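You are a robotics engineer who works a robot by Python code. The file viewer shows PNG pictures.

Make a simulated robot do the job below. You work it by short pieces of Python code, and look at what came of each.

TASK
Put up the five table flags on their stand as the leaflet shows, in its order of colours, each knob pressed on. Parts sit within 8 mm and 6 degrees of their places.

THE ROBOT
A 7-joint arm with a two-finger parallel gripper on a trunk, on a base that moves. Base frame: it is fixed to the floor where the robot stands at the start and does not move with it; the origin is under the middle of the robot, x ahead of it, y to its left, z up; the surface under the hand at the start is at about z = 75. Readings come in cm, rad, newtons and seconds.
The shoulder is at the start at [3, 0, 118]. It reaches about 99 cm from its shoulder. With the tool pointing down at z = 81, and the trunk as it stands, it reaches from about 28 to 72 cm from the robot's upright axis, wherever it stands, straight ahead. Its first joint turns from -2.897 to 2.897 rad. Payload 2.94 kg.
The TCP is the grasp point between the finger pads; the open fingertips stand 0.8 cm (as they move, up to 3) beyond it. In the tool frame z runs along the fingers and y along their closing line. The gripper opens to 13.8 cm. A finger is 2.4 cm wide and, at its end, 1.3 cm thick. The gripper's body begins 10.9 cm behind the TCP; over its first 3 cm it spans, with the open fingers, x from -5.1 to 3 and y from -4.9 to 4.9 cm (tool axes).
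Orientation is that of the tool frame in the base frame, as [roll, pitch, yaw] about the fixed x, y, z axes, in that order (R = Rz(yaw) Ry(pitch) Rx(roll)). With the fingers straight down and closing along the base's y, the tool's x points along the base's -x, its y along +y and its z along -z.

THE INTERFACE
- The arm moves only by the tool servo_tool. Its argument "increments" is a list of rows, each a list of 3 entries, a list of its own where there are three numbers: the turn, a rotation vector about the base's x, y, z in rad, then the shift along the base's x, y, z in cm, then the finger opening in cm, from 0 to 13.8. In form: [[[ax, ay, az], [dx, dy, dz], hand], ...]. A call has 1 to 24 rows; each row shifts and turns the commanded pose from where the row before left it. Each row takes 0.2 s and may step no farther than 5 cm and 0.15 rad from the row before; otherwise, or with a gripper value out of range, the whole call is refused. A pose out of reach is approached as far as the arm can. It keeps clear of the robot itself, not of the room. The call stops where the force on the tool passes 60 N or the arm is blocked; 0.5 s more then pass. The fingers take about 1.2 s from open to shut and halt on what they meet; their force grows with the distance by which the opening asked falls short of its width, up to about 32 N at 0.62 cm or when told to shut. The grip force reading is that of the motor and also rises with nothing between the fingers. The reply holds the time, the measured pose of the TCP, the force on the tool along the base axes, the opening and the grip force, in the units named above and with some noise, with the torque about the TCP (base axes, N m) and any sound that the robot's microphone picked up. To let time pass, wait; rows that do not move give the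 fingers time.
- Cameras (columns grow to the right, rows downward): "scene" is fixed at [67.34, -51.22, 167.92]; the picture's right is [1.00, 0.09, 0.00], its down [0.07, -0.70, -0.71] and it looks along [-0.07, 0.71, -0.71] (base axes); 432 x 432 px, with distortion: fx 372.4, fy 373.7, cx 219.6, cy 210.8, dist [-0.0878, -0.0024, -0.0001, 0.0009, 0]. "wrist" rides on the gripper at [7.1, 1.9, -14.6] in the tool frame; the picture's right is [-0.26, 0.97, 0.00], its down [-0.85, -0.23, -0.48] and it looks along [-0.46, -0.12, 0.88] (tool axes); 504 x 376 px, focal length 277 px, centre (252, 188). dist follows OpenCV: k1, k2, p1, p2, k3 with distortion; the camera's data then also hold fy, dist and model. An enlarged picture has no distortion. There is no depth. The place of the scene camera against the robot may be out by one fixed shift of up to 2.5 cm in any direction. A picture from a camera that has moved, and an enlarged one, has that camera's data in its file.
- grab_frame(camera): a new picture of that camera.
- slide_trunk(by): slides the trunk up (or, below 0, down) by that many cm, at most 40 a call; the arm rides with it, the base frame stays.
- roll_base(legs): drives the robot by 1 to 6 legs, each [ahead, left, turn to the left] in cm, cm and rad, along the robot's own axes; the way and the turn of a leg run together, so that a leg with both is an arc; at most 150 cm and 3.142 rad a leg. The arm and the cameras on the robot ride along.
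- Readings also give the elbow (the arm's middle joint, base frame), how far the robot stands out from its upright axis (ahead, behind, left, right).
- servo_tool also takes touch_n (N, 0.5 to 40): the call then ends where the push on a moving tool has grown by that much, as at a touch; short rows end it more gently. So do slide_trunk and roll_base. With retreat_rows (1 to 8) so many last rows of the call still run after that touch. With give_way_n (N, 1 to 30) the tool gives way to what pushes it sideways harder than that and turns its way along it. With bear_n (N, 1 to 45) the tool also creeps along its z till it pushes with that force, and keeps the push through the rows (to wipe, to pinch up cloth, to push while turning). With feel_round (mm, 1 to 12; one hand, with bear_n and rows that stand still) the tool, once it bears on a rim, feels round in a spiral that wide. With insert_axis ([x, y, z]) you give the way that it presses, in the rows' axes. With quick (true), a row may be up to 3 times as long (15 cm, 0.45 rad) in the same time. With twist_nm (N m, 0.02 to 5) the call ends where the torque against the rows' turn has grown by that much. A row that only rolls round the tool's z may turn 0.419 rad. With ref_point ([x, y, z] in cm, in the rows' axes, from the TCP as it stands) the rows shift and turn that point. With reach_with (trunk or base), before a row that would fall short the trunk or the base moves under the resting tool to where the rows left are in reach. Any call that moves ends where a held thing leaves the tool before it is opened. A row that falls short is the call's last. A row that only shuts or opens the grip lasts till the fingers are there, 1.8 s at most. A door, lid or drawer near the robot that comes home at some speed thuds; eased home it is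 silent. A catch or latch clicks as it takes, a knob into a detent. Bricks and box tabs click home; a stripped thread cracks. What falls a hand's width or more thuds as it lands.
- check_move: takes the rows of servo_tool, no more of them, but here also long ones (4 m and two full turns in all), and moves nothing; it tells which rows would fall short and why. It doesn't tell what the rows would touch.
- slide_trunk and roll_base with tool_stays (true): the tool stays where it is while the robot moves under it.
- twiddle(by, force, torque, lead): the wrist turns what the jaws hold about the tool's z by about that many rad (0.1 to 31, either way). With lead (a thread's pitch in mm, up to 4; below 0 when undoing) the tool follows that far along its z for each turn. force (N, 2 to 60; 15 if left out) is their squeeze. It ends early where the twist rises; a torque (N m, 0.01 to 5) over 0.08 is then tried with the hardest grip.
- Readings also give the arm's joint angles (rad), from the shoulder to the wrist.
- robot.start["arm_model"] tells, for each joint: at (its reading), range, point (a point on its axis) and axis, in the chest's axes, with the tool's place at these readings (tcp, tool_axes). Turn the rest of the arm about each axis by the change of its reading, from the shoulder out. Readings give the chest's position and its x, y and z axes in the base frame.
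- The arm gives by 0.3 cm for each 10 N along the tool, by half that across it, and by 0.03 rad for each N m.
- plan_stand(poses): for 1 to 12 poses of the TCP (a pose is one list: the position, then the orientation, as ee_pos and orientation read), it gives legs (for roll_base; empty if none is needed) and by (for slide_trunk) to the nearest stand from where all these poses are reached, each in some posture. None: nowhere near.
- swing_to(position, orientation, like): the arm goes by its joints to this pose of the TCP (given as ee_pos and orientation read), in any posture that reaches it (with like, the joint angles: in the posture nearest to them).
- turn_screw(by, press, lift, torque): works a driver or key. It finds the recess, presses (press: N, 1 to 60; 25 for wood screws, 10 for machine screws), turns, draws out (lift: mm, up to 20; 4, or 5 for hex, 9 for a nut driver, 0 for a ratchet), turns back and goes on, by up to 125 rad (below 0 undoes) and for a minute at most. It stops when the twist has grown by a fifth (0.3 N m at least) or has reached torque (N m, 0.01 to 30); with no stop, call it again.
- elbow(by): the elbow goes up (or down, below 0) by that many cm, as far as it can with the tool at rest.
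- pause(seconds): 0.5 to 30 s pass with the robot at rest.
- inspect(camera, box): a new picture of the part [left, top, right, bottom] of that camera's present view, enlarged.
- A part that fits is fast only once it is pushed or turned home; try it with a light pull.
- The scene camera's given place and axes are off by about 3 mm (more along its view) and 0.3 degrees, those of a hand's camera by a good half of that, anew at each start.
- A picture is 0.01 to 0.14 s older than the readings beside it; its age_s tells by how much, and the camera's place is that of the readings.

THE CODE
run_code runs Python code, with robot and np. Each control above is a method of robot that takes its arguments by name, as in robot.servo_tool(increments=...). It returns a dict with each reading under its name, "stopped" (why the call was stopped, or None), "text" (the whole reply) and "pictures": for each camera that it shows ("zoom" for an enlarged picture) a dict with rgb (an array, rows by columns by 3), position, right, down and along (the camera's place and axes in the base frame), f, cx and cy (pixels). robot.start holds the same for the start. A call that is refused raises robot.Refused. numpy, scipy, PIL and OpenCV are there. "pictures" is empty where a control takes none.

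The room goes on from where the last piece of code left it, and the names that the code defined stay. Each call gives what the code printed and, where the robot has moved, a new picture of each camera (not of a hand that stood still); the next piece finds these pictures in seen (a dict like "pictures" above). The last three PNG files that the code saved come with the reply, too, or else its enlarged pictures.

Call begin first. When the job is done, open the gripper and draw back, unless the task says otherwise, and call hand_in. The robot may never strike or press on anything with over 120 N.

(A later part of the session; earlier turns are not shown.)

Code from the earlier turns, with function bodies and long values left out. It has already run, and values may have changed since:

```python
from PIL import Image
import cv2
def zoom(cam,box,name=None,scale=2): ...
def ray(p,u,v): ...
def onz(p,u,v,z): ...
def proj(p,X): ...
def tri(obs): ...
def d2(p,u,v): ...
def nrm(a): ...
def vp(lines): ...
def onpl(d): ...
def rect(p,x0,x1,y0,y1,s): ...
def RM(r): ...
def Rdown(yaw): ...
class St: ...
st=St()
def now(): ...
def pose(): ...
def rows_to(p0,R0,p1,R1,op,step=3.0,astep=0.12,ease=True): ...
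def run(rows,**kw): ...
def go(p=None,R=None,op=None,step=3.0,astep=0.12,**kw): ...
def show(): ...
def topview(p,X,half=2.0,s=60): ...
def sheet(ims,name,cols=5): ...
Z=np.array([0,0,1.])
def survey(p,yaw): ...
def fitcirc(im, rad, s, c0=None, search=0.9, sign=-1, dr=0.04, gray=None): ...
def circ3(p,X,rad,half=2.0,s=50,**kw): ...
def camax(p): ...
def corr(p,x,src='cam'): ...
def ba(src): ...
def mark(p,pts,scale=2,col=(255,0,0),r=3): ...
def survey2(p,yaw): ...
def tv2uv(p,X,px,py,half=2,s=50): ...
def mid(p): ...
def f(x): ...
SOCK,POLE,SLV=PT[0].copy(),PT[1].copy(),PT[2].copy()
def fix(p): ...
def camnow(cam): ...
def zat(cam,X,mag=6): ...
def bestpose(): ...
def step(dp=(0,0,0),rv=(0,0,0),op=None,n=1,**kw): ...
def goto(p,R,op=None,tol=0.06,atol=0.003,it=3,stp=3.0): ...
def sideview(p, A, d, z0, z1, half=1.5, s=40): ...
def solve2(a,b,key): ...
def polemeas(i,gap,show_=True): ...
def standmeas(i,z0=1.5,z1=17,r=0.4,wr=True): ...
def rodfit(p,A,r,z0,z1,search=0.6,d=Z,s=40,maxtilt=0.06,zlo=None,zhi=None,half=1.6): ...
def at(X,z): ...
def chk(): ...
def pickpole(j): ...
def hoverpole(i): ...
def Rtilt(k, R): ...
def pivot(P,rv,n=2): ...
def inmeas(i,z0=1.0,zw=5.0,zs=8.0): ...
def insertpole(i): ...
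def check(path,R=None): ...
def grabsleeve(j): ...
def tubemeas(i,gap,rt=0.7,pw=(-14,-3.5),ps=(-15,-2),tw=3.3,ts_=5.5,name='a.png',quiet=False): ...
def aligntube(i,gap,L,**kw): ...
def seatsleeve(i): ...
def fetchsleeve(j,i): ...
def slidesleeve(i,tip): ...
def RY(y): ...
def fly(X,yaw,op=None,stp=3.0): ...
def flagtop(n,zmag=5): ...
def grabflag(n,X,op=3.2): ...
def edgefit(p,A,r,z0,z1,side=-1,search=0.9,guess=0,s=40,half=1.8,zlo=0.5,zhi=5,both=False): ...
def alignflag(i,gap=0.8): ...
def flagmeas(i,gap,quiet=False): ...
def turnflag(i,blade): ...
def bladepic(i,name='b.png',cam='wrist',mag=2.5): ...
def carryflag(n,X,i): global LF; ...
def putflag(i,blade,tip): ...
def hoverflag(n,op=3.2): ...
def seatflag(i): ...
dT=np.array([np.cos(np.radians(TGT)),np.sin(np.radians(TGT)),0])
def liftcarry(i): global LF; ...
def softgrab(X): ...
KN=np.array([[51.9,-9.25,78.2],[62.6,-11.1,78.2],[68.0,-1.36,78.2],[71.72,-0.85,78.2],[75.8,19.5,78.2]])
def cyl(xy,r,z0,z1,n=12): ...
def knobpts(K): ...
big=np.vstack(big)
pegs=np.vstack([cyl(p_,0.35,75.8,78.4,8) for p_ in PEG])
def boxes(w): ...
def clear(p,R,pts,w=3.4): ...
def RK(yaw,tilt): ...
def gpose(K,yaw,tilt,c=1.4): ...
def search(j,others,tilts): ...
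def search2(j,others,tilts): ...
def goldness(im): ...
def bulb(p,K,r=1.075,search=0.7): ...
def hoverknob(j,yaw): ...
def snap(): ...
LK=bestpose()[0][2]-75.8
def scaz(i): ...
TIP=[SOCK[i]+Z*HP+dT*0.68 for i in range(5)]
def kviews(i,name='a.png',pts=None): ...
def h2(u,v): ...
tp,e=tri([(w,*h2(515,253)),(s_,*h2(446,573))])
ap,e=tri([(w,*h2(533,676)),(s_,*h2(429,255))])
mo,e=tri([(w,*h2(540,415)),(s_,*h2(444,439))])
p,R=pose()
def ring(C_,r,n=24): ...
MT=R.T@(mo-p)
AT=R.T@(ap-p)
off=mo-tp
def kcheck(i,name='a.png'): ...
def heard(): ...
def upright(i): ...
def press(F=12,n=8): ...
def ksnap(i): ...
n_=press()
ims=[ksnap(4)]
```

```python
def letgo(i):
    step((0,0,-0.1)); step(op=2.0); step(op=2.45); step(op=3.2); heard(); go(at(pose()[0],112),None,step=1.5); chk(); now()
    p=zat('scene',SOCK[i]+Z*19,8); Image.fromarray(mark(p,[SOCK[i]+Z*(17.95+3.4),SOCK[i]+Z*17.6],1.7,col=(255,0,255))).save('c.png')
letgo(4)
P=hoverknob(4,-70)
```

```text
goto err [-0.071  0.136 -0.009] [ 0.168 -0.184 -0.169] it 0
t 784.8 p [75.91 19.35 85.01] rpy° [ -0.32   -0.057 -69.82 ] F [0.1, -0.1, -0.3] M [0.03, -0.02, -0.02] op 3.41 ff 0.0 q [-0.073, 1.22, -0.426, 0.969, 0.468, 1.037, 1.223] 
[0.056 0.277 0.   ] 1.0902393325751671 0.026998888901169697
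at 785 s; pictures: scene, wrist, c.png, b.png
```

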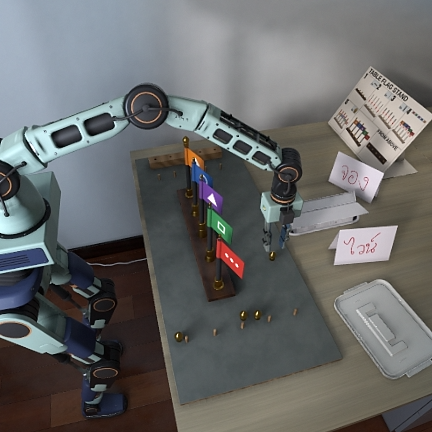

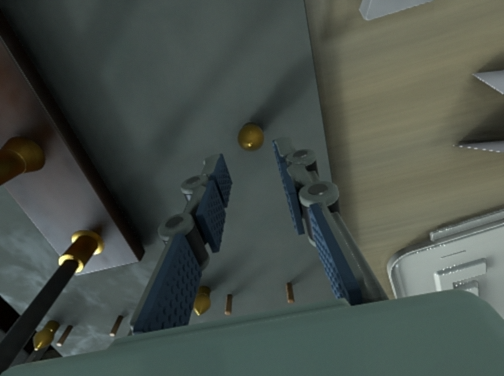

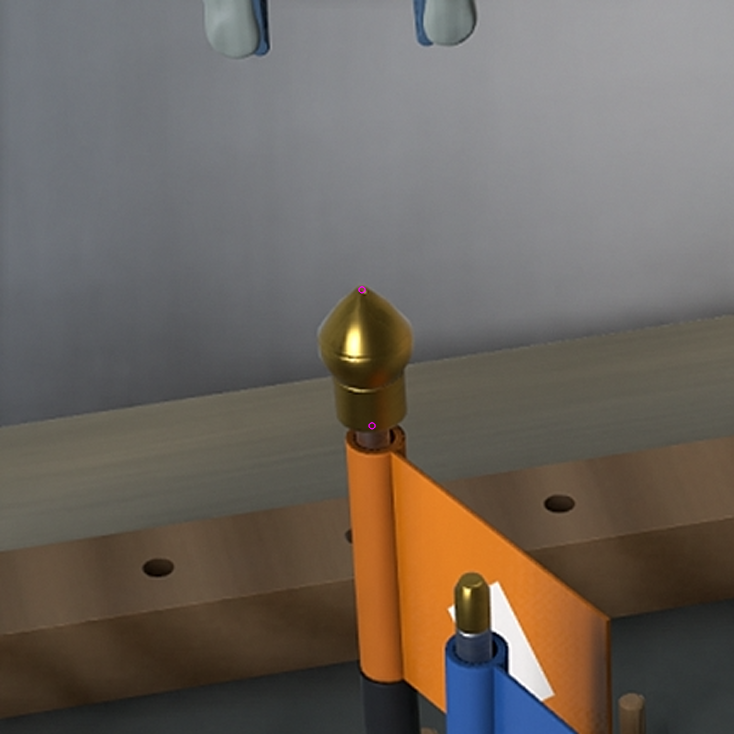

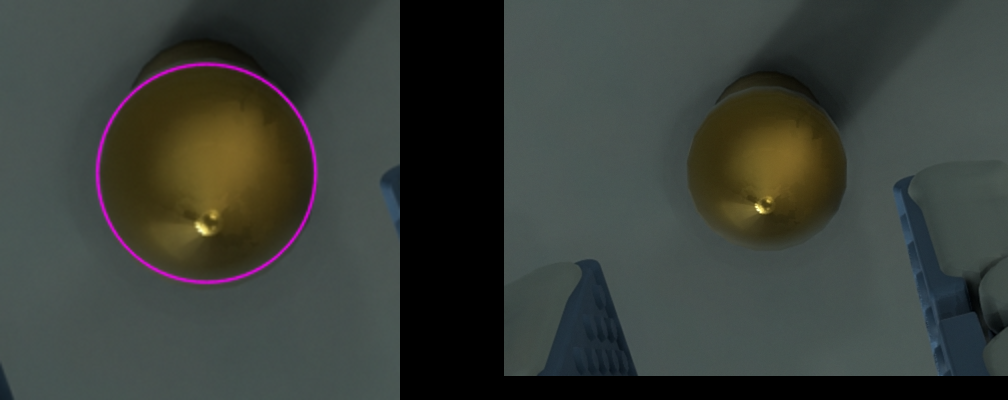

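```python
KN[:,2]=77.8
def relocate(j):
    w=zat('wrist',KN[j],6); P,R_,e,im=bulb(w,KN[j]); print(P-KN[j],R_,e); return P
def closeknob():
    step(op=2.8); step(op=2.4); step(op=2.0); now(); show(); assert 2.05<st.r['opening']<2.3
    step(op=1.65); step(op=1.3); now(); show(); assert 2.0<st.r['opening']<2.3
def kviews(i,name='a.png'):
    p,R=pose(); Cn=(TIP[i]+p+R[:,2]*1.4)/2; w=zat('wrist',Cn,6); s_=zat('scene',Cn,10)
    pts=[TIP[i],p+R@AT,p+R@MT]
    a_=mark(w,pts,2,col=(255,0,255),r=2)[:,100:900]; b_=mark(s_,pts,2,col=(255,0,255),r=2)[:,:800]
    sheet([a_,b_],name); return w,s_
def takeknob(P,i):
    global LK
    goto(at(P,79.55),RY(st.yaw),stp=1.0,it=2); chk()
    closeknob(); LK=bestpose()[0][2]-75.8
    step((0,0,3),n=4); go(at(pose()[0],113)); chk()
    fly(at(TIP[i],113),scaz(i)); goto(TIP[i]+Z*(LK+2.8),RY(st.yaw),it=2); chk(); show()
    return kviews(i)
P=relocate(4); w,s_=takeknob(P,3)
```

```text
[0.065 0.153 0.   ] 1.1069211528836935 0.027562544455365975
goto err [-0.029 -0.081 -0.024] [-0.181 -0.031  0.133] it 1
t 790.7 p [75.96 19.75 79.61] rpy° [  0.149   0.172 -70.107] F [0.3, -0.1, -0.6] M [0.01, -0.01, -0.01] op 2.17 ff 3.4 q [-0.058, 1.323, -0.405, 0.913, 0.482, 0.981, 1.234] 
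t 792.4 p [75.96 19.75 79.61] rpy° [  0.149   0.172 -70.107] F [0.1, -0.9, 0.5] M [0.01, 0.02, -0.01] op 2.17 ff 31.2 q [-0.058, 1.323, -0.405, 0.913, 0.482, 0.981, 1.234] 
goto err [-0.021  0.059  0.104] [-0.158 -0.209  0.11 ] it 1
t 802.8 p [ 50.68  34.35 107.97] rpy° [ -0.091   0.229 -79.503] F [0.7, 0.3, -0.5] M [0.01, 0.0, 0.0] op 2.17 ff 30.7 q [-0.719, 0.436, -0.534, 1.714, 0.257, 1.059, 1.824]
at 803 s; pictures: scene, wrist, a.png
```

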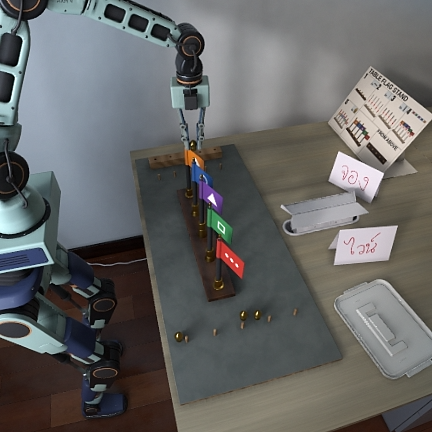

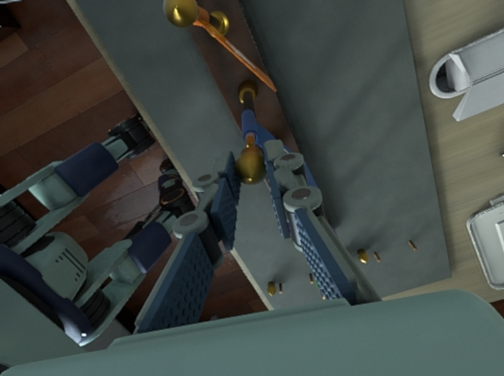

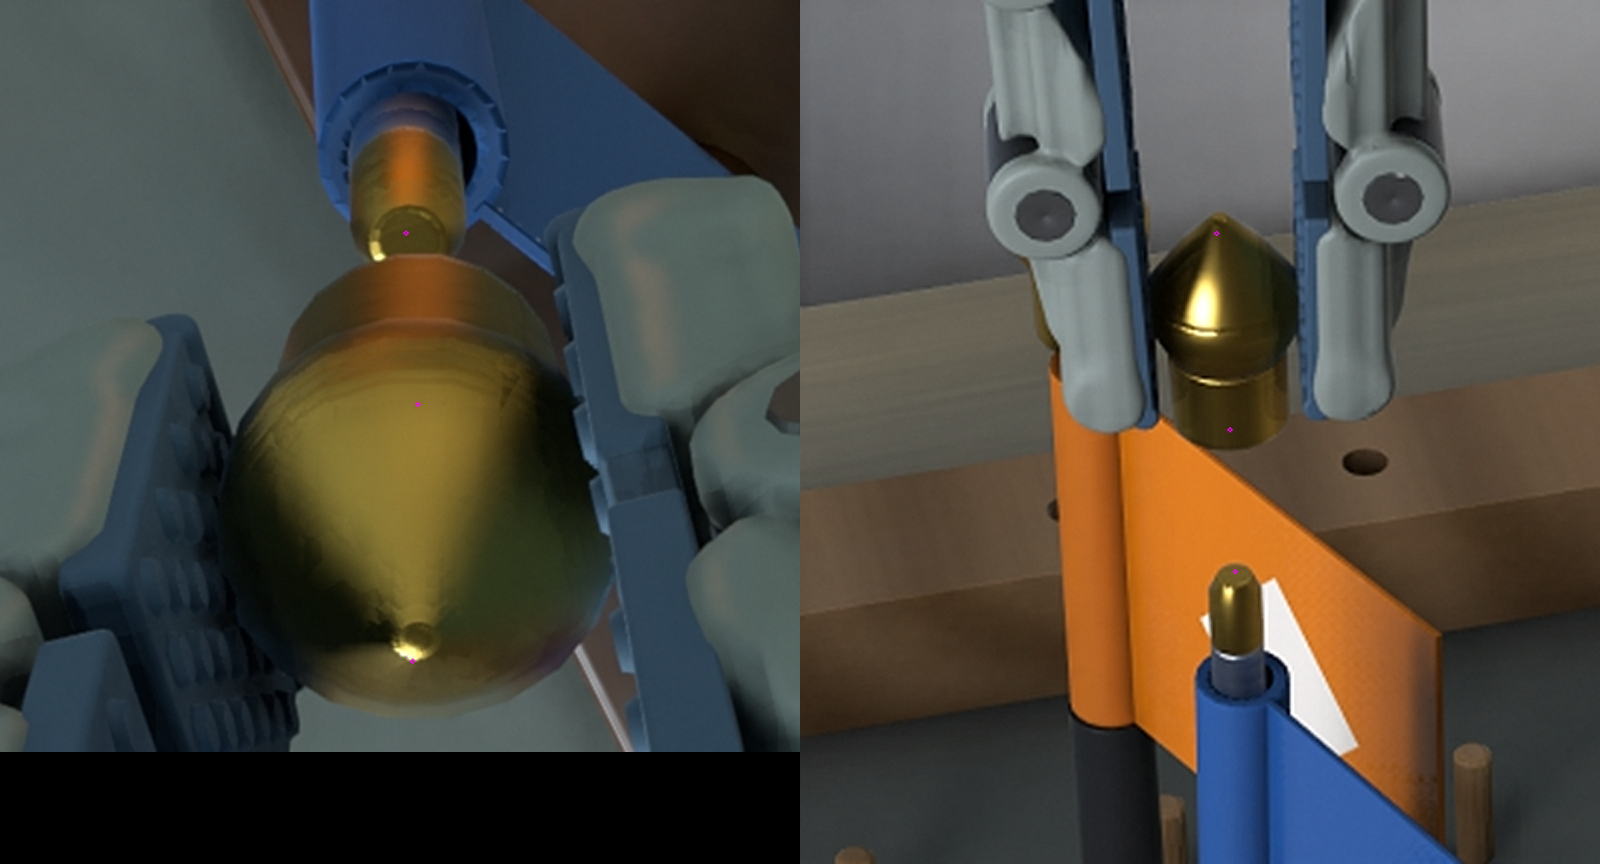

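```python
def ktri(i,w,s_,tw,aw,ew,ts,as_,es):
    # pixels in the kviews sheet: tip, apex, near edge of the collar's mouth; wrist, then scene
    global MT,AT
    Wp=lambda q,dv=0:(w,*h2(q[0]+100,q[1]+dv)); Sp=lambda q,dv=0:(s_,*h2(q[0]-800,q[1]+dv))
    tp,e1=tri([Wp(tw),Sp(ts)]); ap,e2=tri([Wp(aw),Sp(as_)])
    mo=ap-Z*3.4; ob=[]
    for F_,q,sg in((Wp,ew,1),(Sp,es,-1)):
        p_=F_(q)[0]; uv=proj(p_,np.array(ring(mo,0.8,90))); c_=proj(p_,mo); dv=(c_[1]-uv[:,1].min()) if sg>0 else -(uv[:,1].max()-c_[1]); ob.append(F_(q,2*dv))
    mo,e3=tri(ob); print('tip-socket',tp-SOCK[i],e1,'axis',ap-mo,e2,e3,'mouth-tip',mo-tp)
    p,R=bestpose(); TIP[i]=tp; MT=R.T@(mo-p); AT=R.T@(ap-p); return mo-tp
def kapproach(i,off):
    step((-off[0],-off[1],-(off[2]-0.55)),n=3); now()
    for k_ in range(2):
        p,R=bestpose(); d=p+R@MT-TIP[i]
        if np.linalg.norm(d[:2])<0.1: break
        step((-0.7*d[0],-0.7*d[1],0))
    now(); return kcheck(i)
off=ktri(3,w,s_,(408,240),(416,641),(420,254),(1235,575),(1219,218),(1231,449))
w,s_,m=kapproach(3,off)
```

```text
tip-socket [ 0.495 -0.537 19.227] [0.001, 0.001] axis [-0.007 -0.049  3.392] [0.008, 0.008] [0.017, 0.017] mouth-tip [0.079 0.084 2.757]
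mouth-tip by pose [-0.049  0.006  0.649]
at 806 s; pictures: scene, wrist, a.png
```

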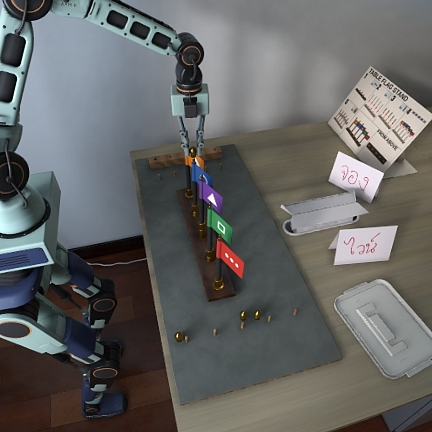

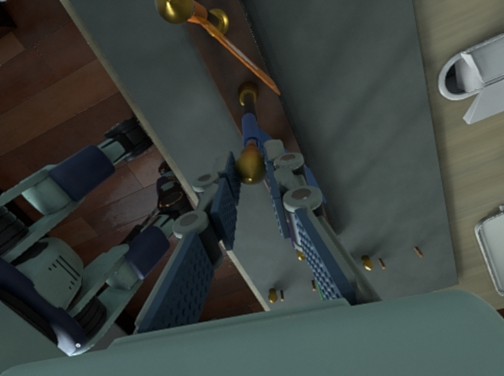

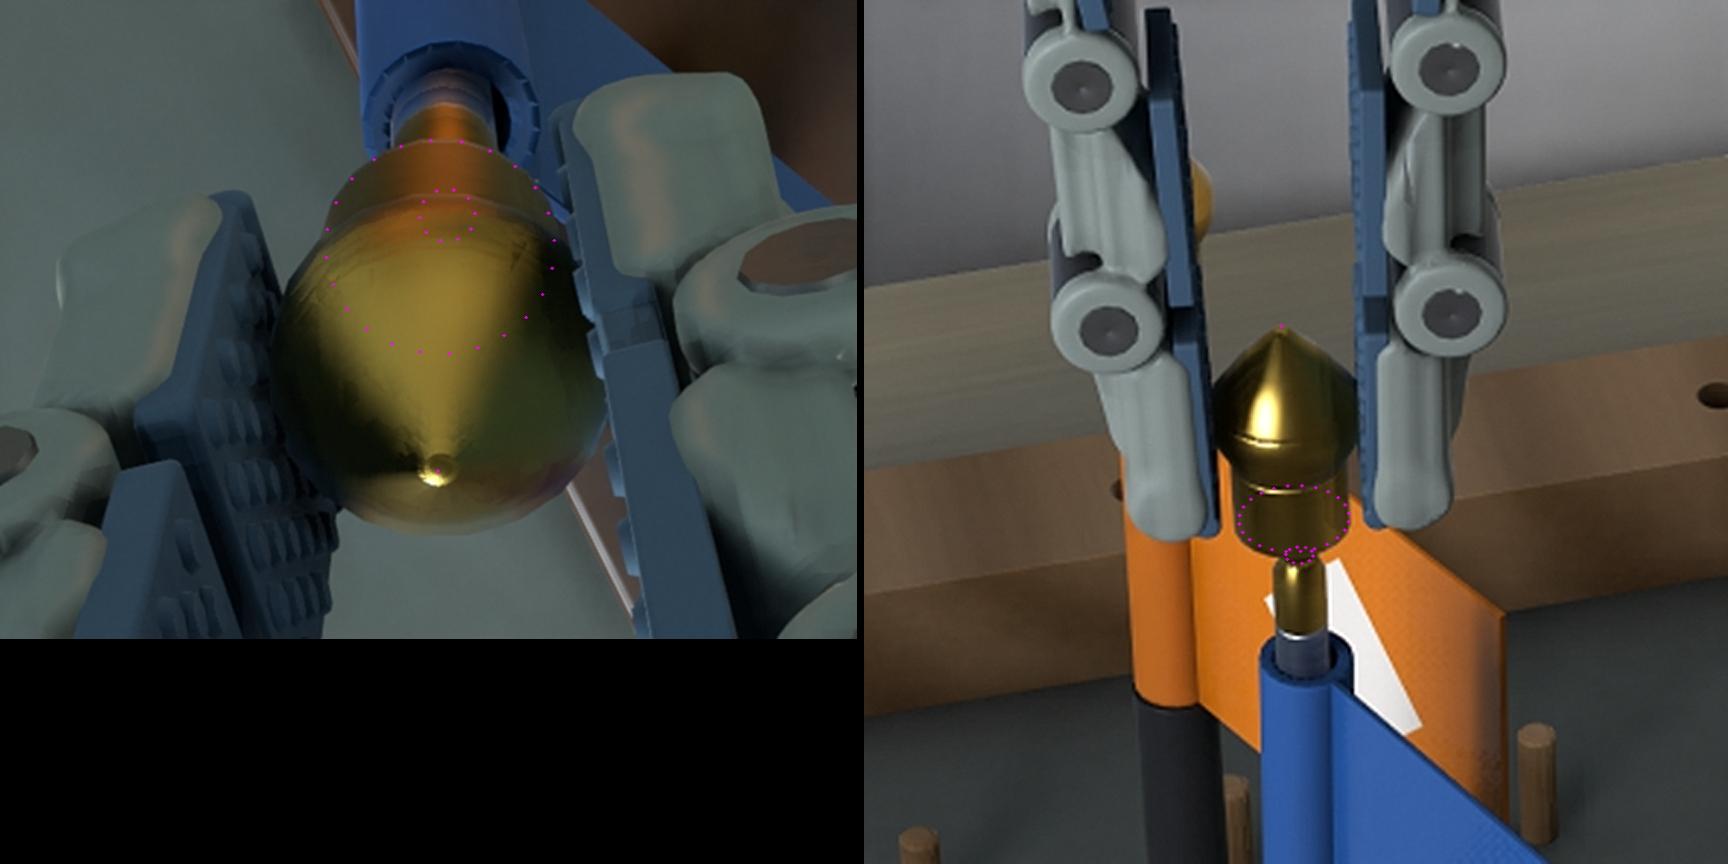

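```python
def kpress(i):
    step((0,0,-2.2),n=22,touch_n=5); heard(); now(); p,R=bestpose(); d=(p+R@MT-TIP[i]); print('mouth-tip',d); assert d[2]<-0.6
    upright(i); n_=press(); ims=[ksnap(i)]
    p,R=bestpose(); print('depth',TIP[i][2]-(p+R@MT)[2])
    step((0,0,0.12*n_+0.1),n=2); heard()
    step((0,0,0.35),n=3); heard(); now(); print(st.r['mean force']); ims.append(ksnap(i))
    step((0,0,-1.0),n=10,touch_n=4); heard(); now(); show(); ims.append(ksnap(i)); sheet(ims,'a.png')
    p,R=bestpose(); d=(SOCK[i]-(p+R@MT))[:2]; print('off axis',d)
    if np.linalg.norm(d)>0.1: step((d[0],d[1],0)); now()
kpress(3)
```

```text
STOP: stopped in row 22: the force on the tool changed by as much as was asked; the commanded pose now lies on the row's line, as far along as the tool got
['heard: snap']
mouth-tip [-0.055 -0.028 -1.187]
t 814.3 p [ 50.24  34.7  104.05] rpy° [  0.023   0.057 -79.389] F [1.2, -0.5, 0.1] M [-0.1, -0.09, 0.02] op 2.17 ff 31.0 q [-0.717, 0.485, -0.511, 1.766, 0.284, 0.962, 1.815] 
z 104.04 F [0.54, -0.14, 2.3]
z 104.01 F [0.01, -0.19, 6.75]
z 104.0 F [-0.06, -0.52, 8.83]
z 104.0 F [-0.3, -0.5, 10.68]
z 104.0 F [-0.53, -0.42, 13.74]
depth 1.2307724986727635
[0.36, -0.19, -0.09]
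STOP: stopped in row 8: the force on the tool changed by as much as was asked; the commanded pose now lies on the row's line, as far along as the tool got
t 824.2 p [ 50.    34.89 103.97] rpy° [  0.034   0.401 -79.446] F [-0.1, 1.0, 0.6] M [0.08, -0.07, 0.0] op 2.17 ff 30.5 q [-0.714, 0.482, -0.51, 1.773, 0.288, 0.956, 1.813] 
off axis [ 0.032 -0.039]
at 825 s; pictures: scene, wrist, a.png
```

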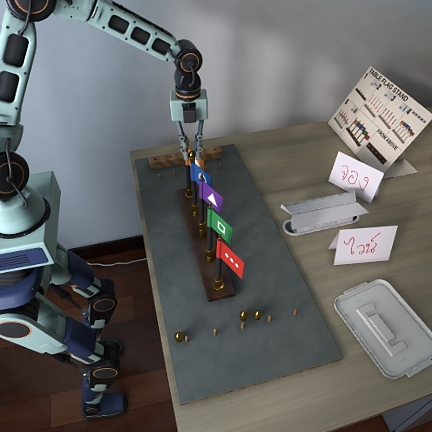

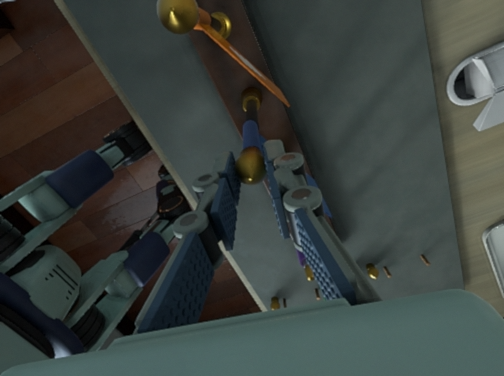

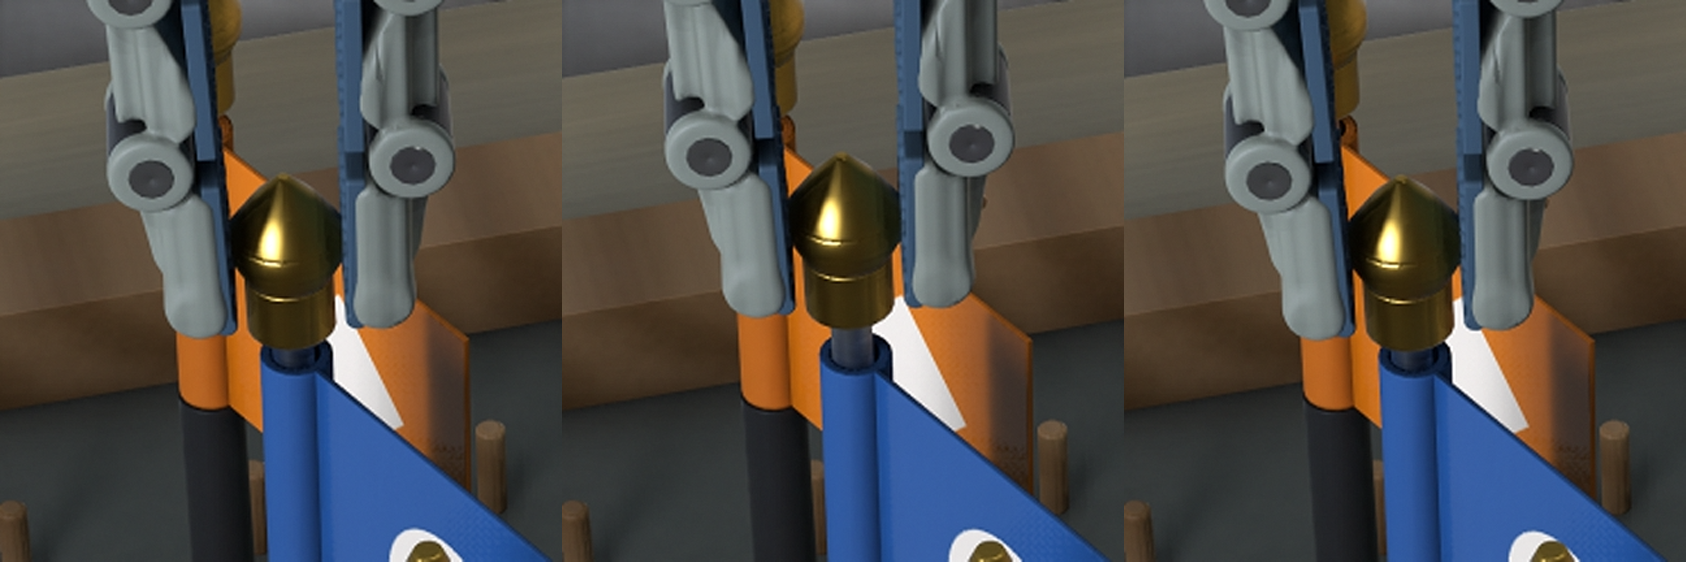

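```python
letgo(3)
P=hoverknob(0,-3)
```

```text
goto err [0.05  0.023 0.056] [ 0.147 -0.126  0.09 ] it 0
t 837.5 p [51.95 -9.3  84.98] rpy° [-0.091  0.172 -3.071] F [0.3, 0.0, 0.2] M [-0.03, 0.01, -0.02] op 3.35 ff 0.0 q [0.354, 0.752, -0.386, 2.037, 0.604, 0.466, -0.801] 
[-0.108  0.263  0.   ] 1.0993997121232362 0.015462344933701794
at 837 s; pictures: scene, wrist, c.png, b.png
```

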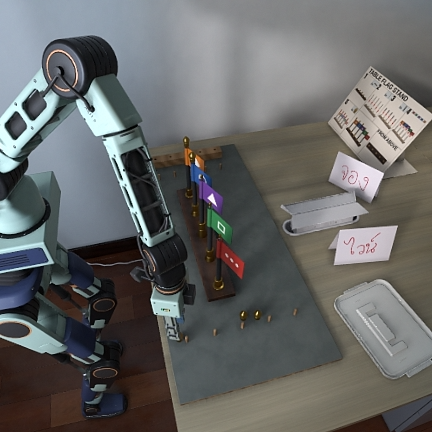

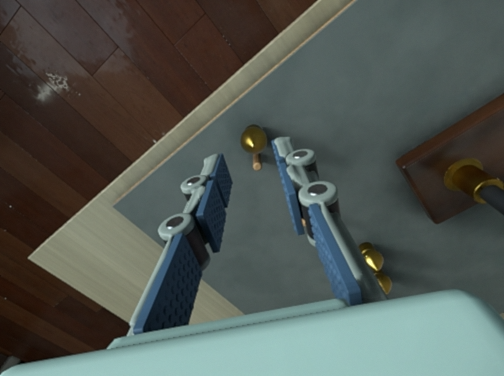

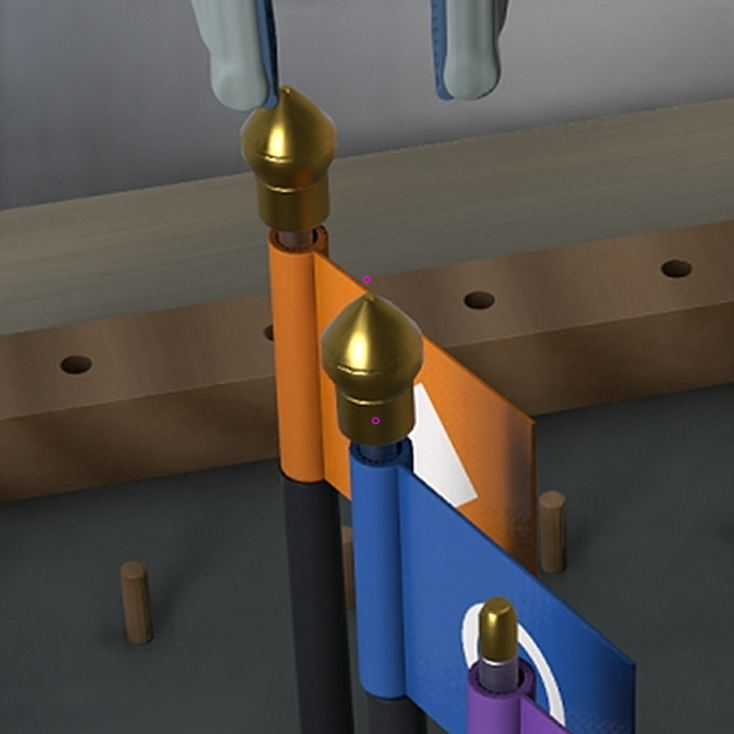

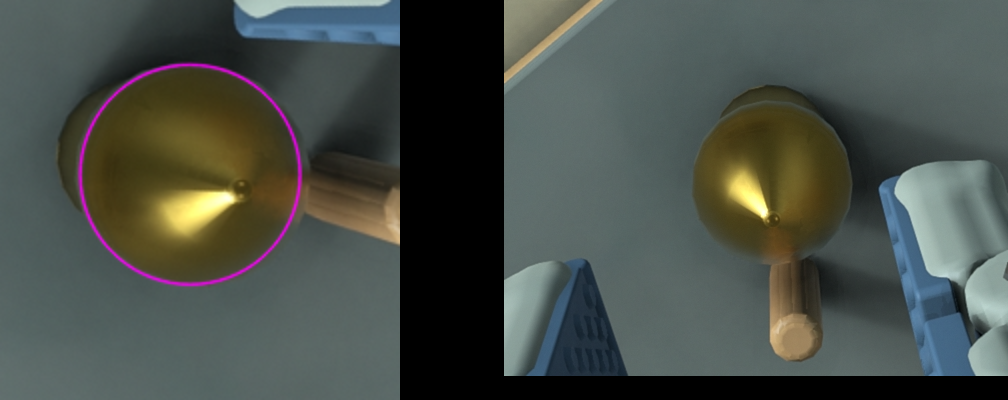

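```python
w,s_=takeknob(P,2)
```

```text
goto err [0.001 0.095 0.1  ] [ 0.212 -0.21   0.14 ] it 1
t 844.0 p [51.88 -8.96 79.49] rpy° [-0.149  0.172 -2.498] F [0.4, 0.0, 0.2] M [-0.03, 0.03, 0.04] op 2.17 ff 4.2 q [0.431, 0.874, -0.281, 2.005, 0.653, 0.354, -0.853] 
t 845.7 p [51.88 -8.96 79.48] rpy° [-0.149  0.172 -2.498] F [0.4, 0.5, 0.7] M [-0.01, -0.02, 0.03] op 2.17 ff 31.3 q [0.431, 0.874, -0.281, 2.005, 0.653, 0.354, -0.853] 
goto err [0.02  0.004 0.113] [ 0.022  0.003 -0.012] it 1
t 856.5 p [ 54.09  25.25 109.28] rpy° [  0.091   0.    -80.649] F [-0.3, 0.2, 0.2] M [-0.03, 0.01, 0.02] op 2.17 ff 30.8 q [-0.6, 0.382, -0.613, 1.768, 0.246, 1.068, 1.648]
at 857 s; pictures: scene, wrist, a.png
```

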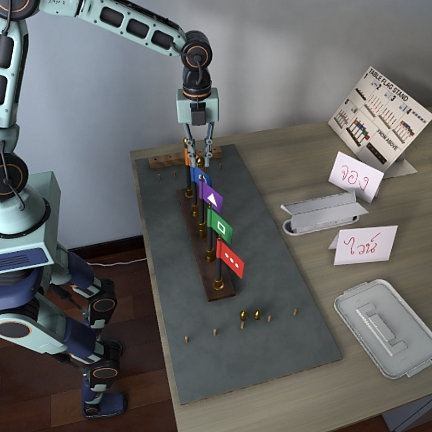

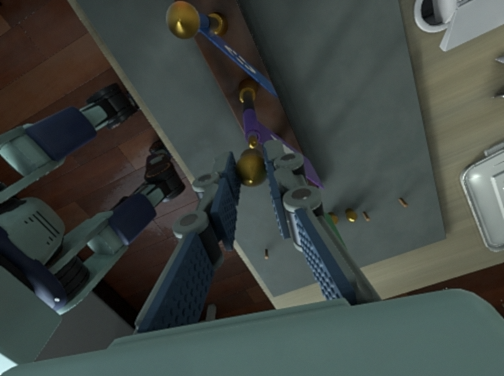

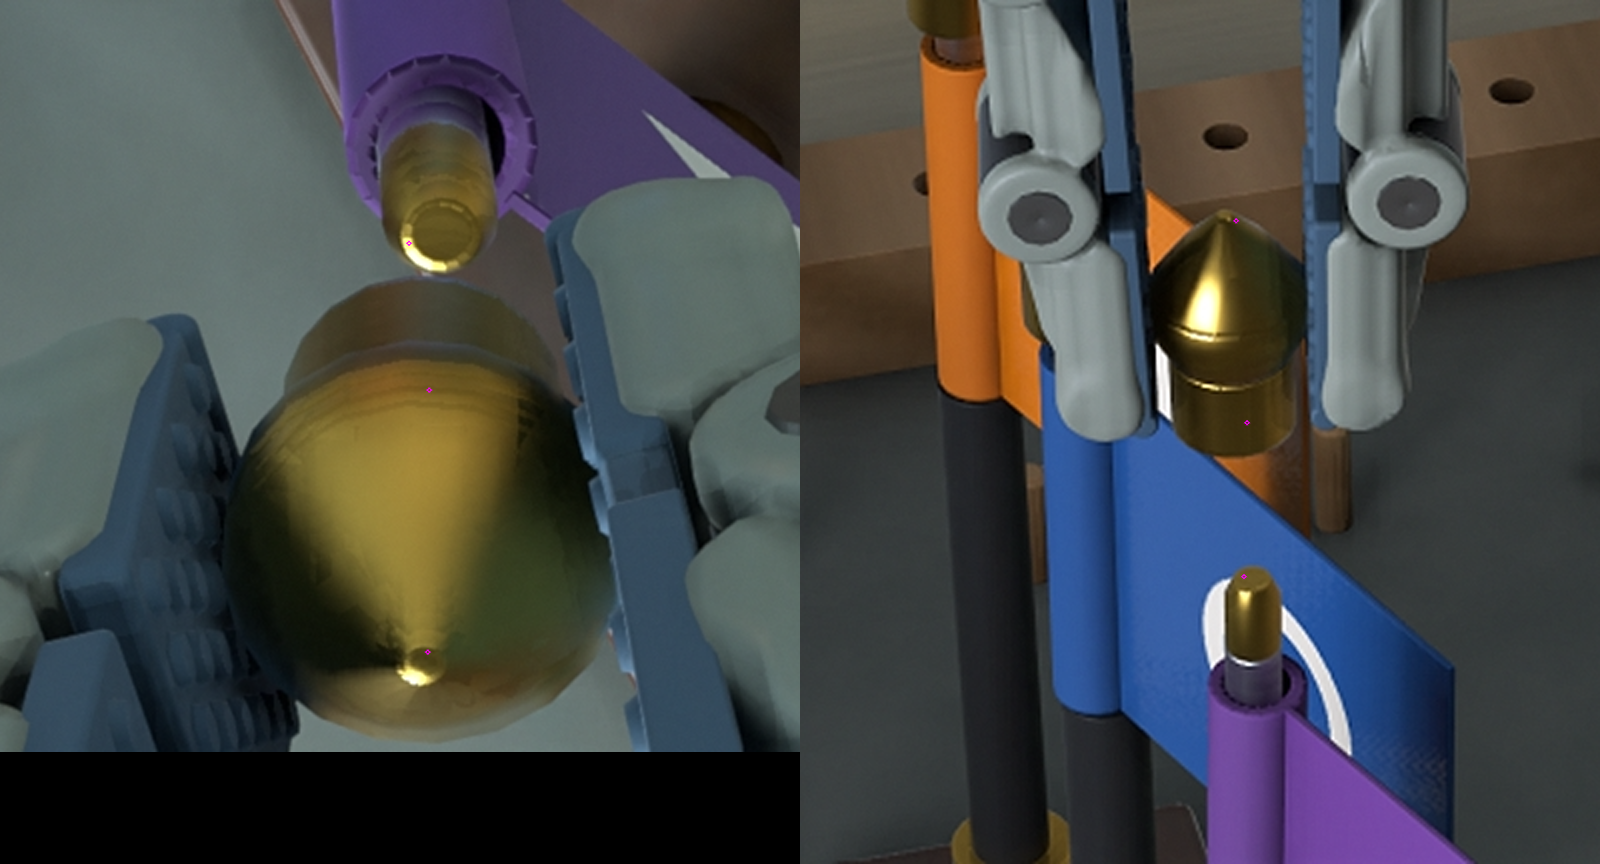

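```python
off=ktri(2,w,s_,(441,234),(423,666),(424,277),(1252,578),(1226,215),(1236,457))
w,s_,m=kapproach(2,off)
```

```text
tip-socket [ 0.653 -0.456 19.213] [0.054, 0.054] axis [-0.015 -0.01   3.417] [0.048, 0.048] [0.049, 0.049] mouth-tip [-0.123 -0.06   2.785]
mouth-tip by pose [-0.082  0.018  0.602]
at 860 s; pictures: scene, wrist, a.png
```

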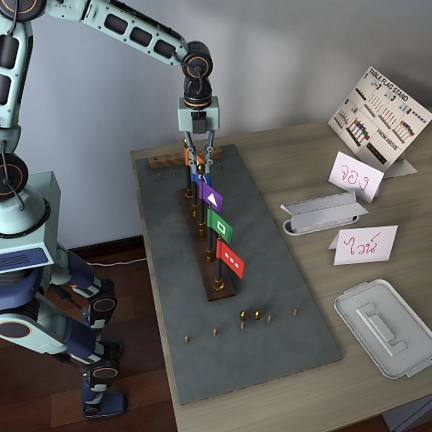

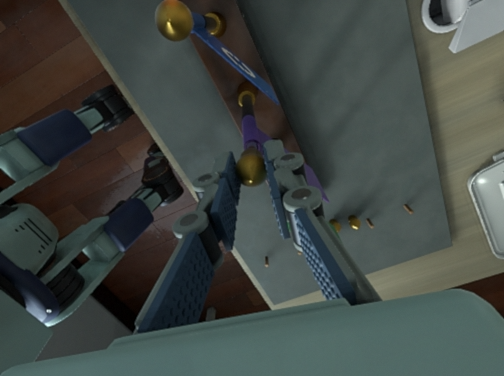

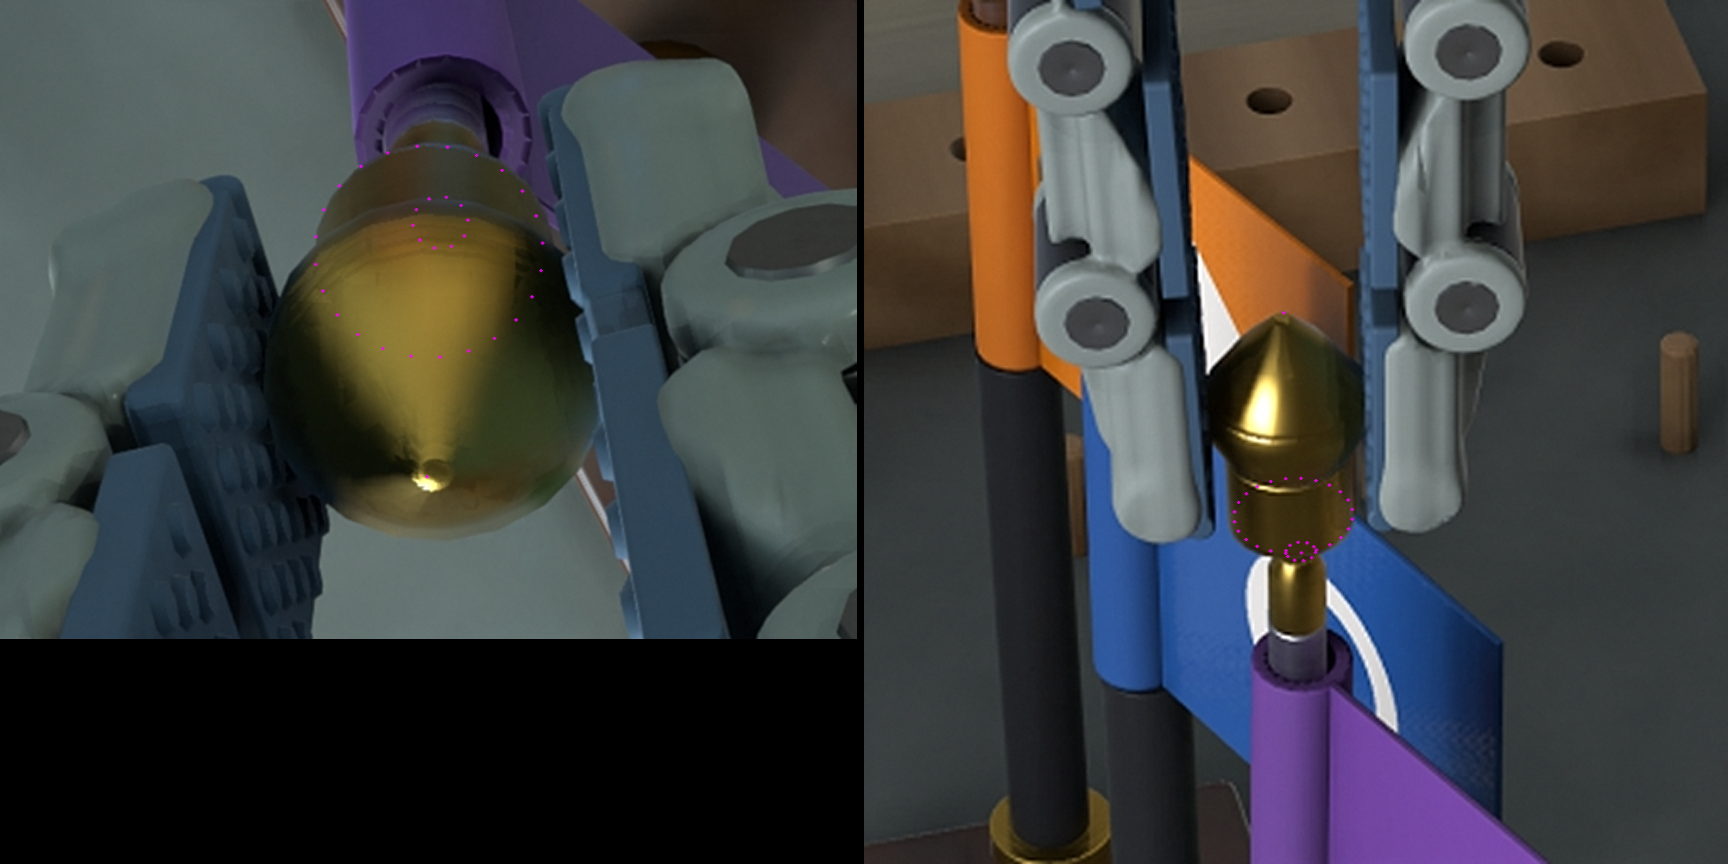

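```python
kpress(2); letgo(2)
```

```text
STOP: stopped in row 21: the force on the tool changed by as much as was asked; the commanded pose now lies on the row's line, as far along as the tool got
['heard: snap']
mouth-tip [-0.027  0.073 -1.207]
t 868.2 p [ 53.46  25.85 105.29] rpy° [  0.32   -0.115 -80.706] F [-0.3, 0.0, 2.1] M [-0.05, -0.02, -0.02] op 2.17 ff 31.0 q [-0.599, 0.428, -0.588, 1.831, 0.278, 0.963, 1.641] 
z 105.29 F [0.06, 0.28, 4.55]
z 105.29 F [-0.26, 0.17, 6.65]
z 105.29 F [-0.09, -0.25, 8.9]
z 105.28 F [-0.58, -0.13, 11.33]
z 105.28 F [-0.48, -0.29, 13.4]
depth 1.1358665549346227
[0.14, 0.09, -0.04]
STOP: stopped in row 7: the force on the tool changed by as much as was asked; the commanded pose now lies on the row's line, as far along as the tool got
t 877.4 p [ 53.58  25.75 105.29] rpy° [  0.263  -0.172 -80.706] F [-0.1, 0.1, 0.4] M [0.02, -0.01, 0.01] op 2.17 ff 30.7 q [-0.597, 0.426, -0.586, 1.831, 0.278, 0.963, 1.639] 
off axis [0.021 0.065]
at 883 s; pictures: scene, wrist, a.png, c.png
```

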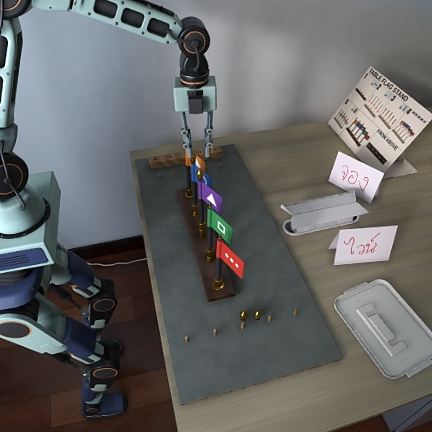

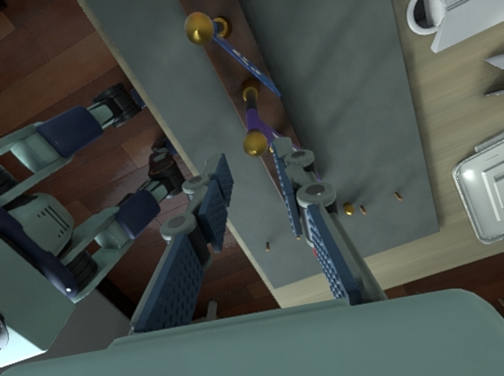

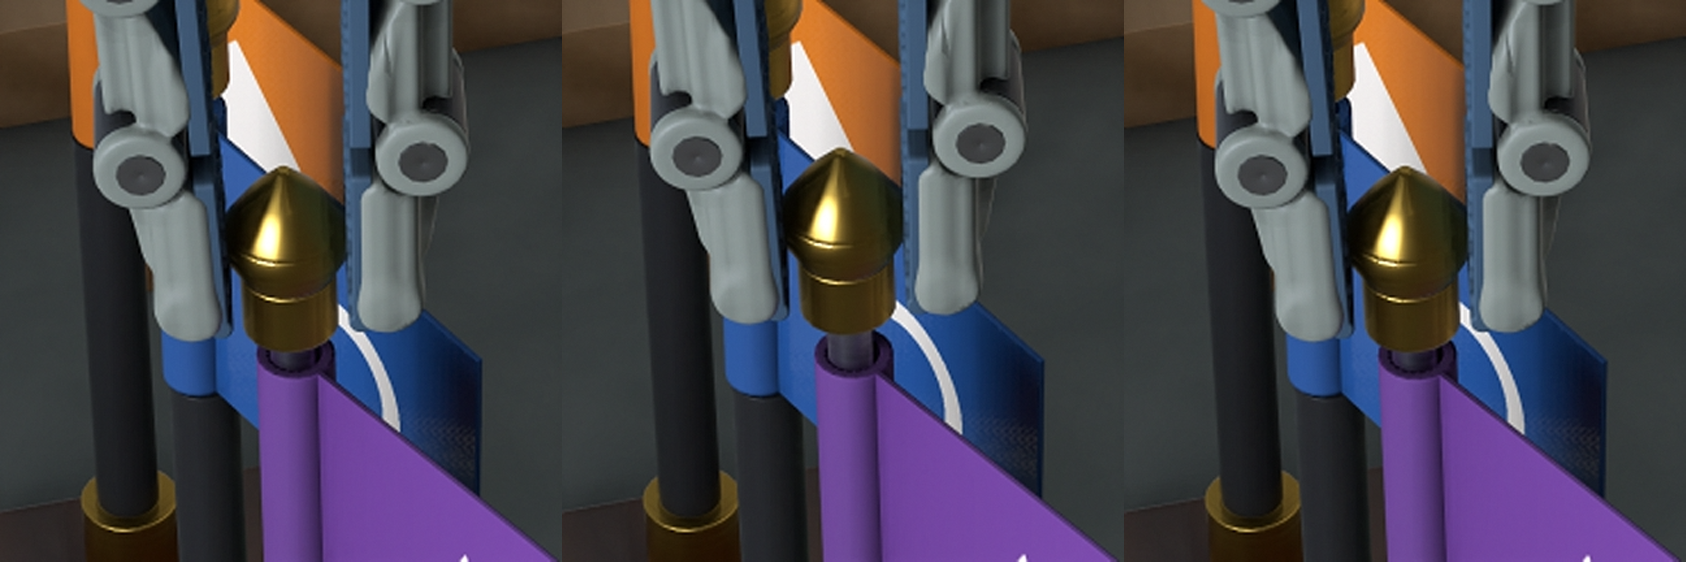

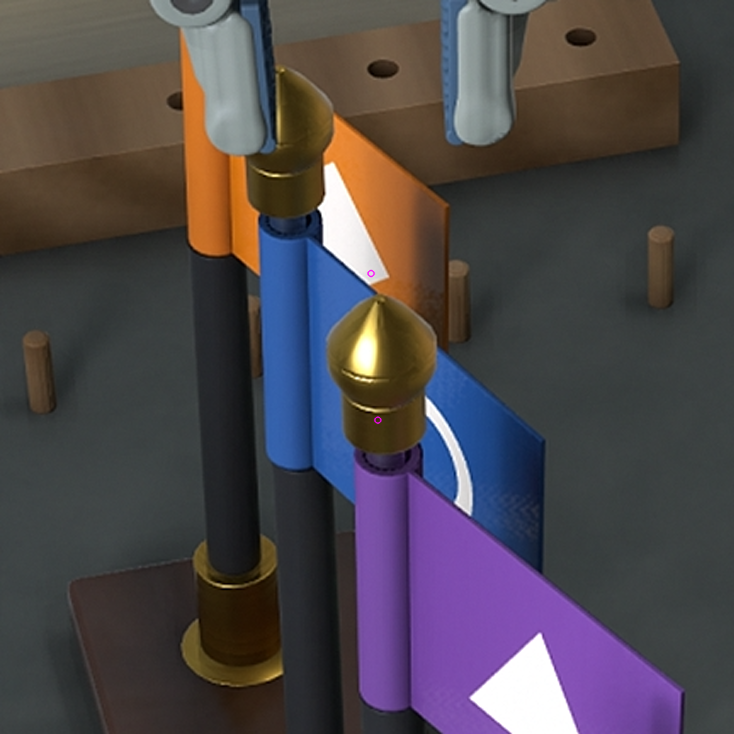

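```python
fly(at(pose()[0],114),st.yaw)
fly(np.array([48,-18,116.]),-135,op=13.8); now(); show()
w=robot.grab_frame(camera='wrist')['pictures']['wrist']
c0=np.array([*st.r['robot x, y, heading'][:2],0]); c1=c0-22*np.array([-np.sin(0.344),np.cos(0.344),0])
pts=[P_ for P_ in ring(c1,30,60) if (P_-w['position'])@w['along']>5 and np.abs(proj(w,P_)).max()<2000]
Image.fromarray(mark(w,pts,2,col=(255,255,0))).save('a.png'); print(c1)
```

```text
t 887.5 p [ 47.76 -18.06 116.14] rpy° [   0.149   -0.057 -134.736] F [-1.4, 0.2, 0.2] M [0.01, -0.01, -0.02] op 13.8 ff 0.1 q [-0.002, 0.284, -1.08, 1.796, 0.269, 1.218, 1.534] 
[ 16.38  -17.031   0.   ]
at 887 s; pictures: scene, wrist, a.png
```

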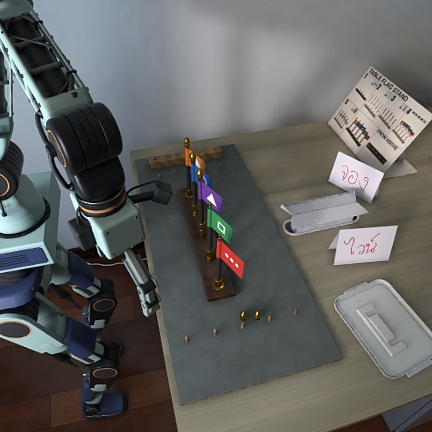

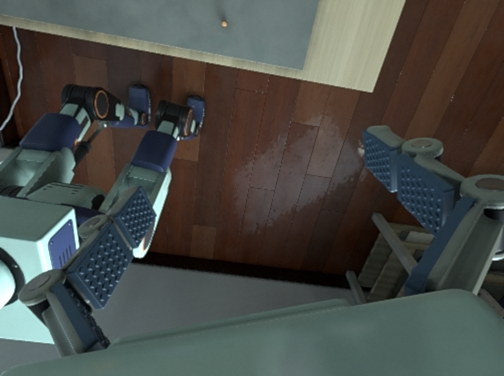

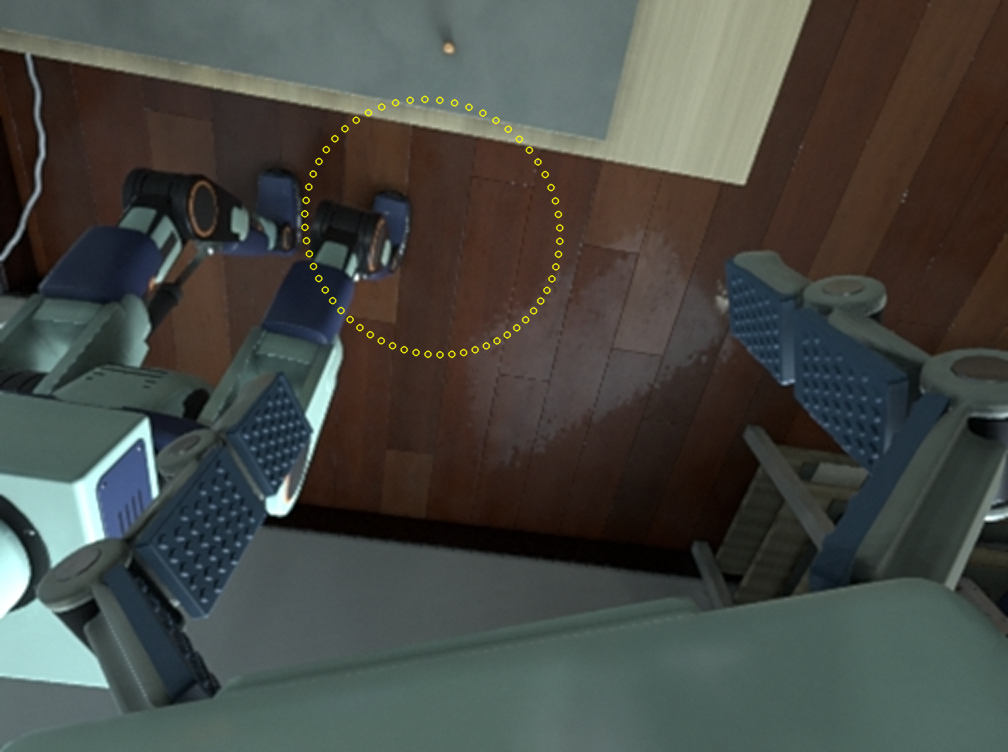

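```python
fly(np.array([55,0,116.]),20,op=3.4)
r=robot.roll_base(legs=[[0,-22,0]]); st.r=r; print(r['stopped'],r['robot x, y, heading']); now(); show()
K=KN[3]; pg,Rg=gpose(K,175,22,c=1.8); small=np.vstack([pegs,knobpts(KN[2])])
ph=pg-Rg[:,2]*5.5; p1=at(ph+np.array([4,-2,0]),90); p2=at(p1,112)
for nm,a_,b_ in(('grasp',pg,ph),('hover',ph,p1),('up',p1,p2)):
    print(nm,[ (round(clear(a_+(b_-a_)*t,Rg,big),1),round(clear(a_+(b_-a_)*t,Rg,small),1)) for t in np.linspace(0,1,6)])
check([(at(p1,112),RY(100)),(p2,RY(175)),(p2,Rg),(p1,Rg),(ph,Rg),(pg,Rg)])
for i,t in((1,22),(0,35)):
    oth=np.vstack([np.vstack([cyl(SOCK[j]+dT*0.3,1.4,SOCK[j][2],SOCK[j][2]+21.4,8),np.array([SOCK[j]+dT*(t_+0.3)+Z*z for t_ in np.linspace(0,9.2,15) for z in np.linspace(10.3,17.4,8)])]) for j in range(5) if j!=i])
    for yaw in (scaz(i),-60,20):
        p,R=gpose(SOCK[i]+Z*(18+1.95),yaw,t,c=1.8); print(i,t,round(yaw),round(clear(p,R,oth,3.2),2))
```

```text
None [16.22, -17.05, 0.342]
t 896.1 p [ 62.45 -20.99 115.94] rpy° [ 0.091  0.057 20.03 ] F [0.3, -0.1, 0.2] M [0.03, 0.01, -0.03] op 3.45 ff 0.1 q [0.003, 0.204, -0.518, 1.772, 0.108, 1.197, -0.564] 
grasp [(np.float64(4.2), np.float64(1.3)), (np.float64(4.7), np.float64(1.5)), (np.float64(5.1), np.float64(1.7)), (np.float64(5.5), np.float64(1.8)), (np.float64(5.9), np.float64(2.4)), (np.float64(6.3), np.float64(3.3))]
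hover [(np.float64(6.3), np.float64(3.3)), (np.float64(7.1), np.float64(4.4)), (np.float64(8.0), np.float64(5.5)), (np.float64(8.7), np.float64(6.6)), (np.float64(9.3), np.float64(7.9)), (np.float64(9.7), np.float64(9.0))]
up [(np.float64(9.7), np.float64(9.0)), (np.float64(9.1), np.float64(13.2)), (np.float64(9.2), np.float64(17.6)), (np.float64(9.5), np.float64(21.9)), (np.float64(11.6), np.float64(26.3)), (np.float64(14.7), np.float64(30.6))]
would fall short: row 3, 4 (row 3: joint 6 at its end (1 is at the shoulder); short by 0.2 cm and 0.07 rad; another posture of the arm reaches the last pose; with reach_with the robot looks for a place from which the rows are in reach)
1 22 -82 1.16
1 22 -60 0.98
1 22 20 1.54
0 35 -84 1.23
0 35 -60 1.0
0 35 20 1.72
at 896 s; pictures: scene, wrist
```

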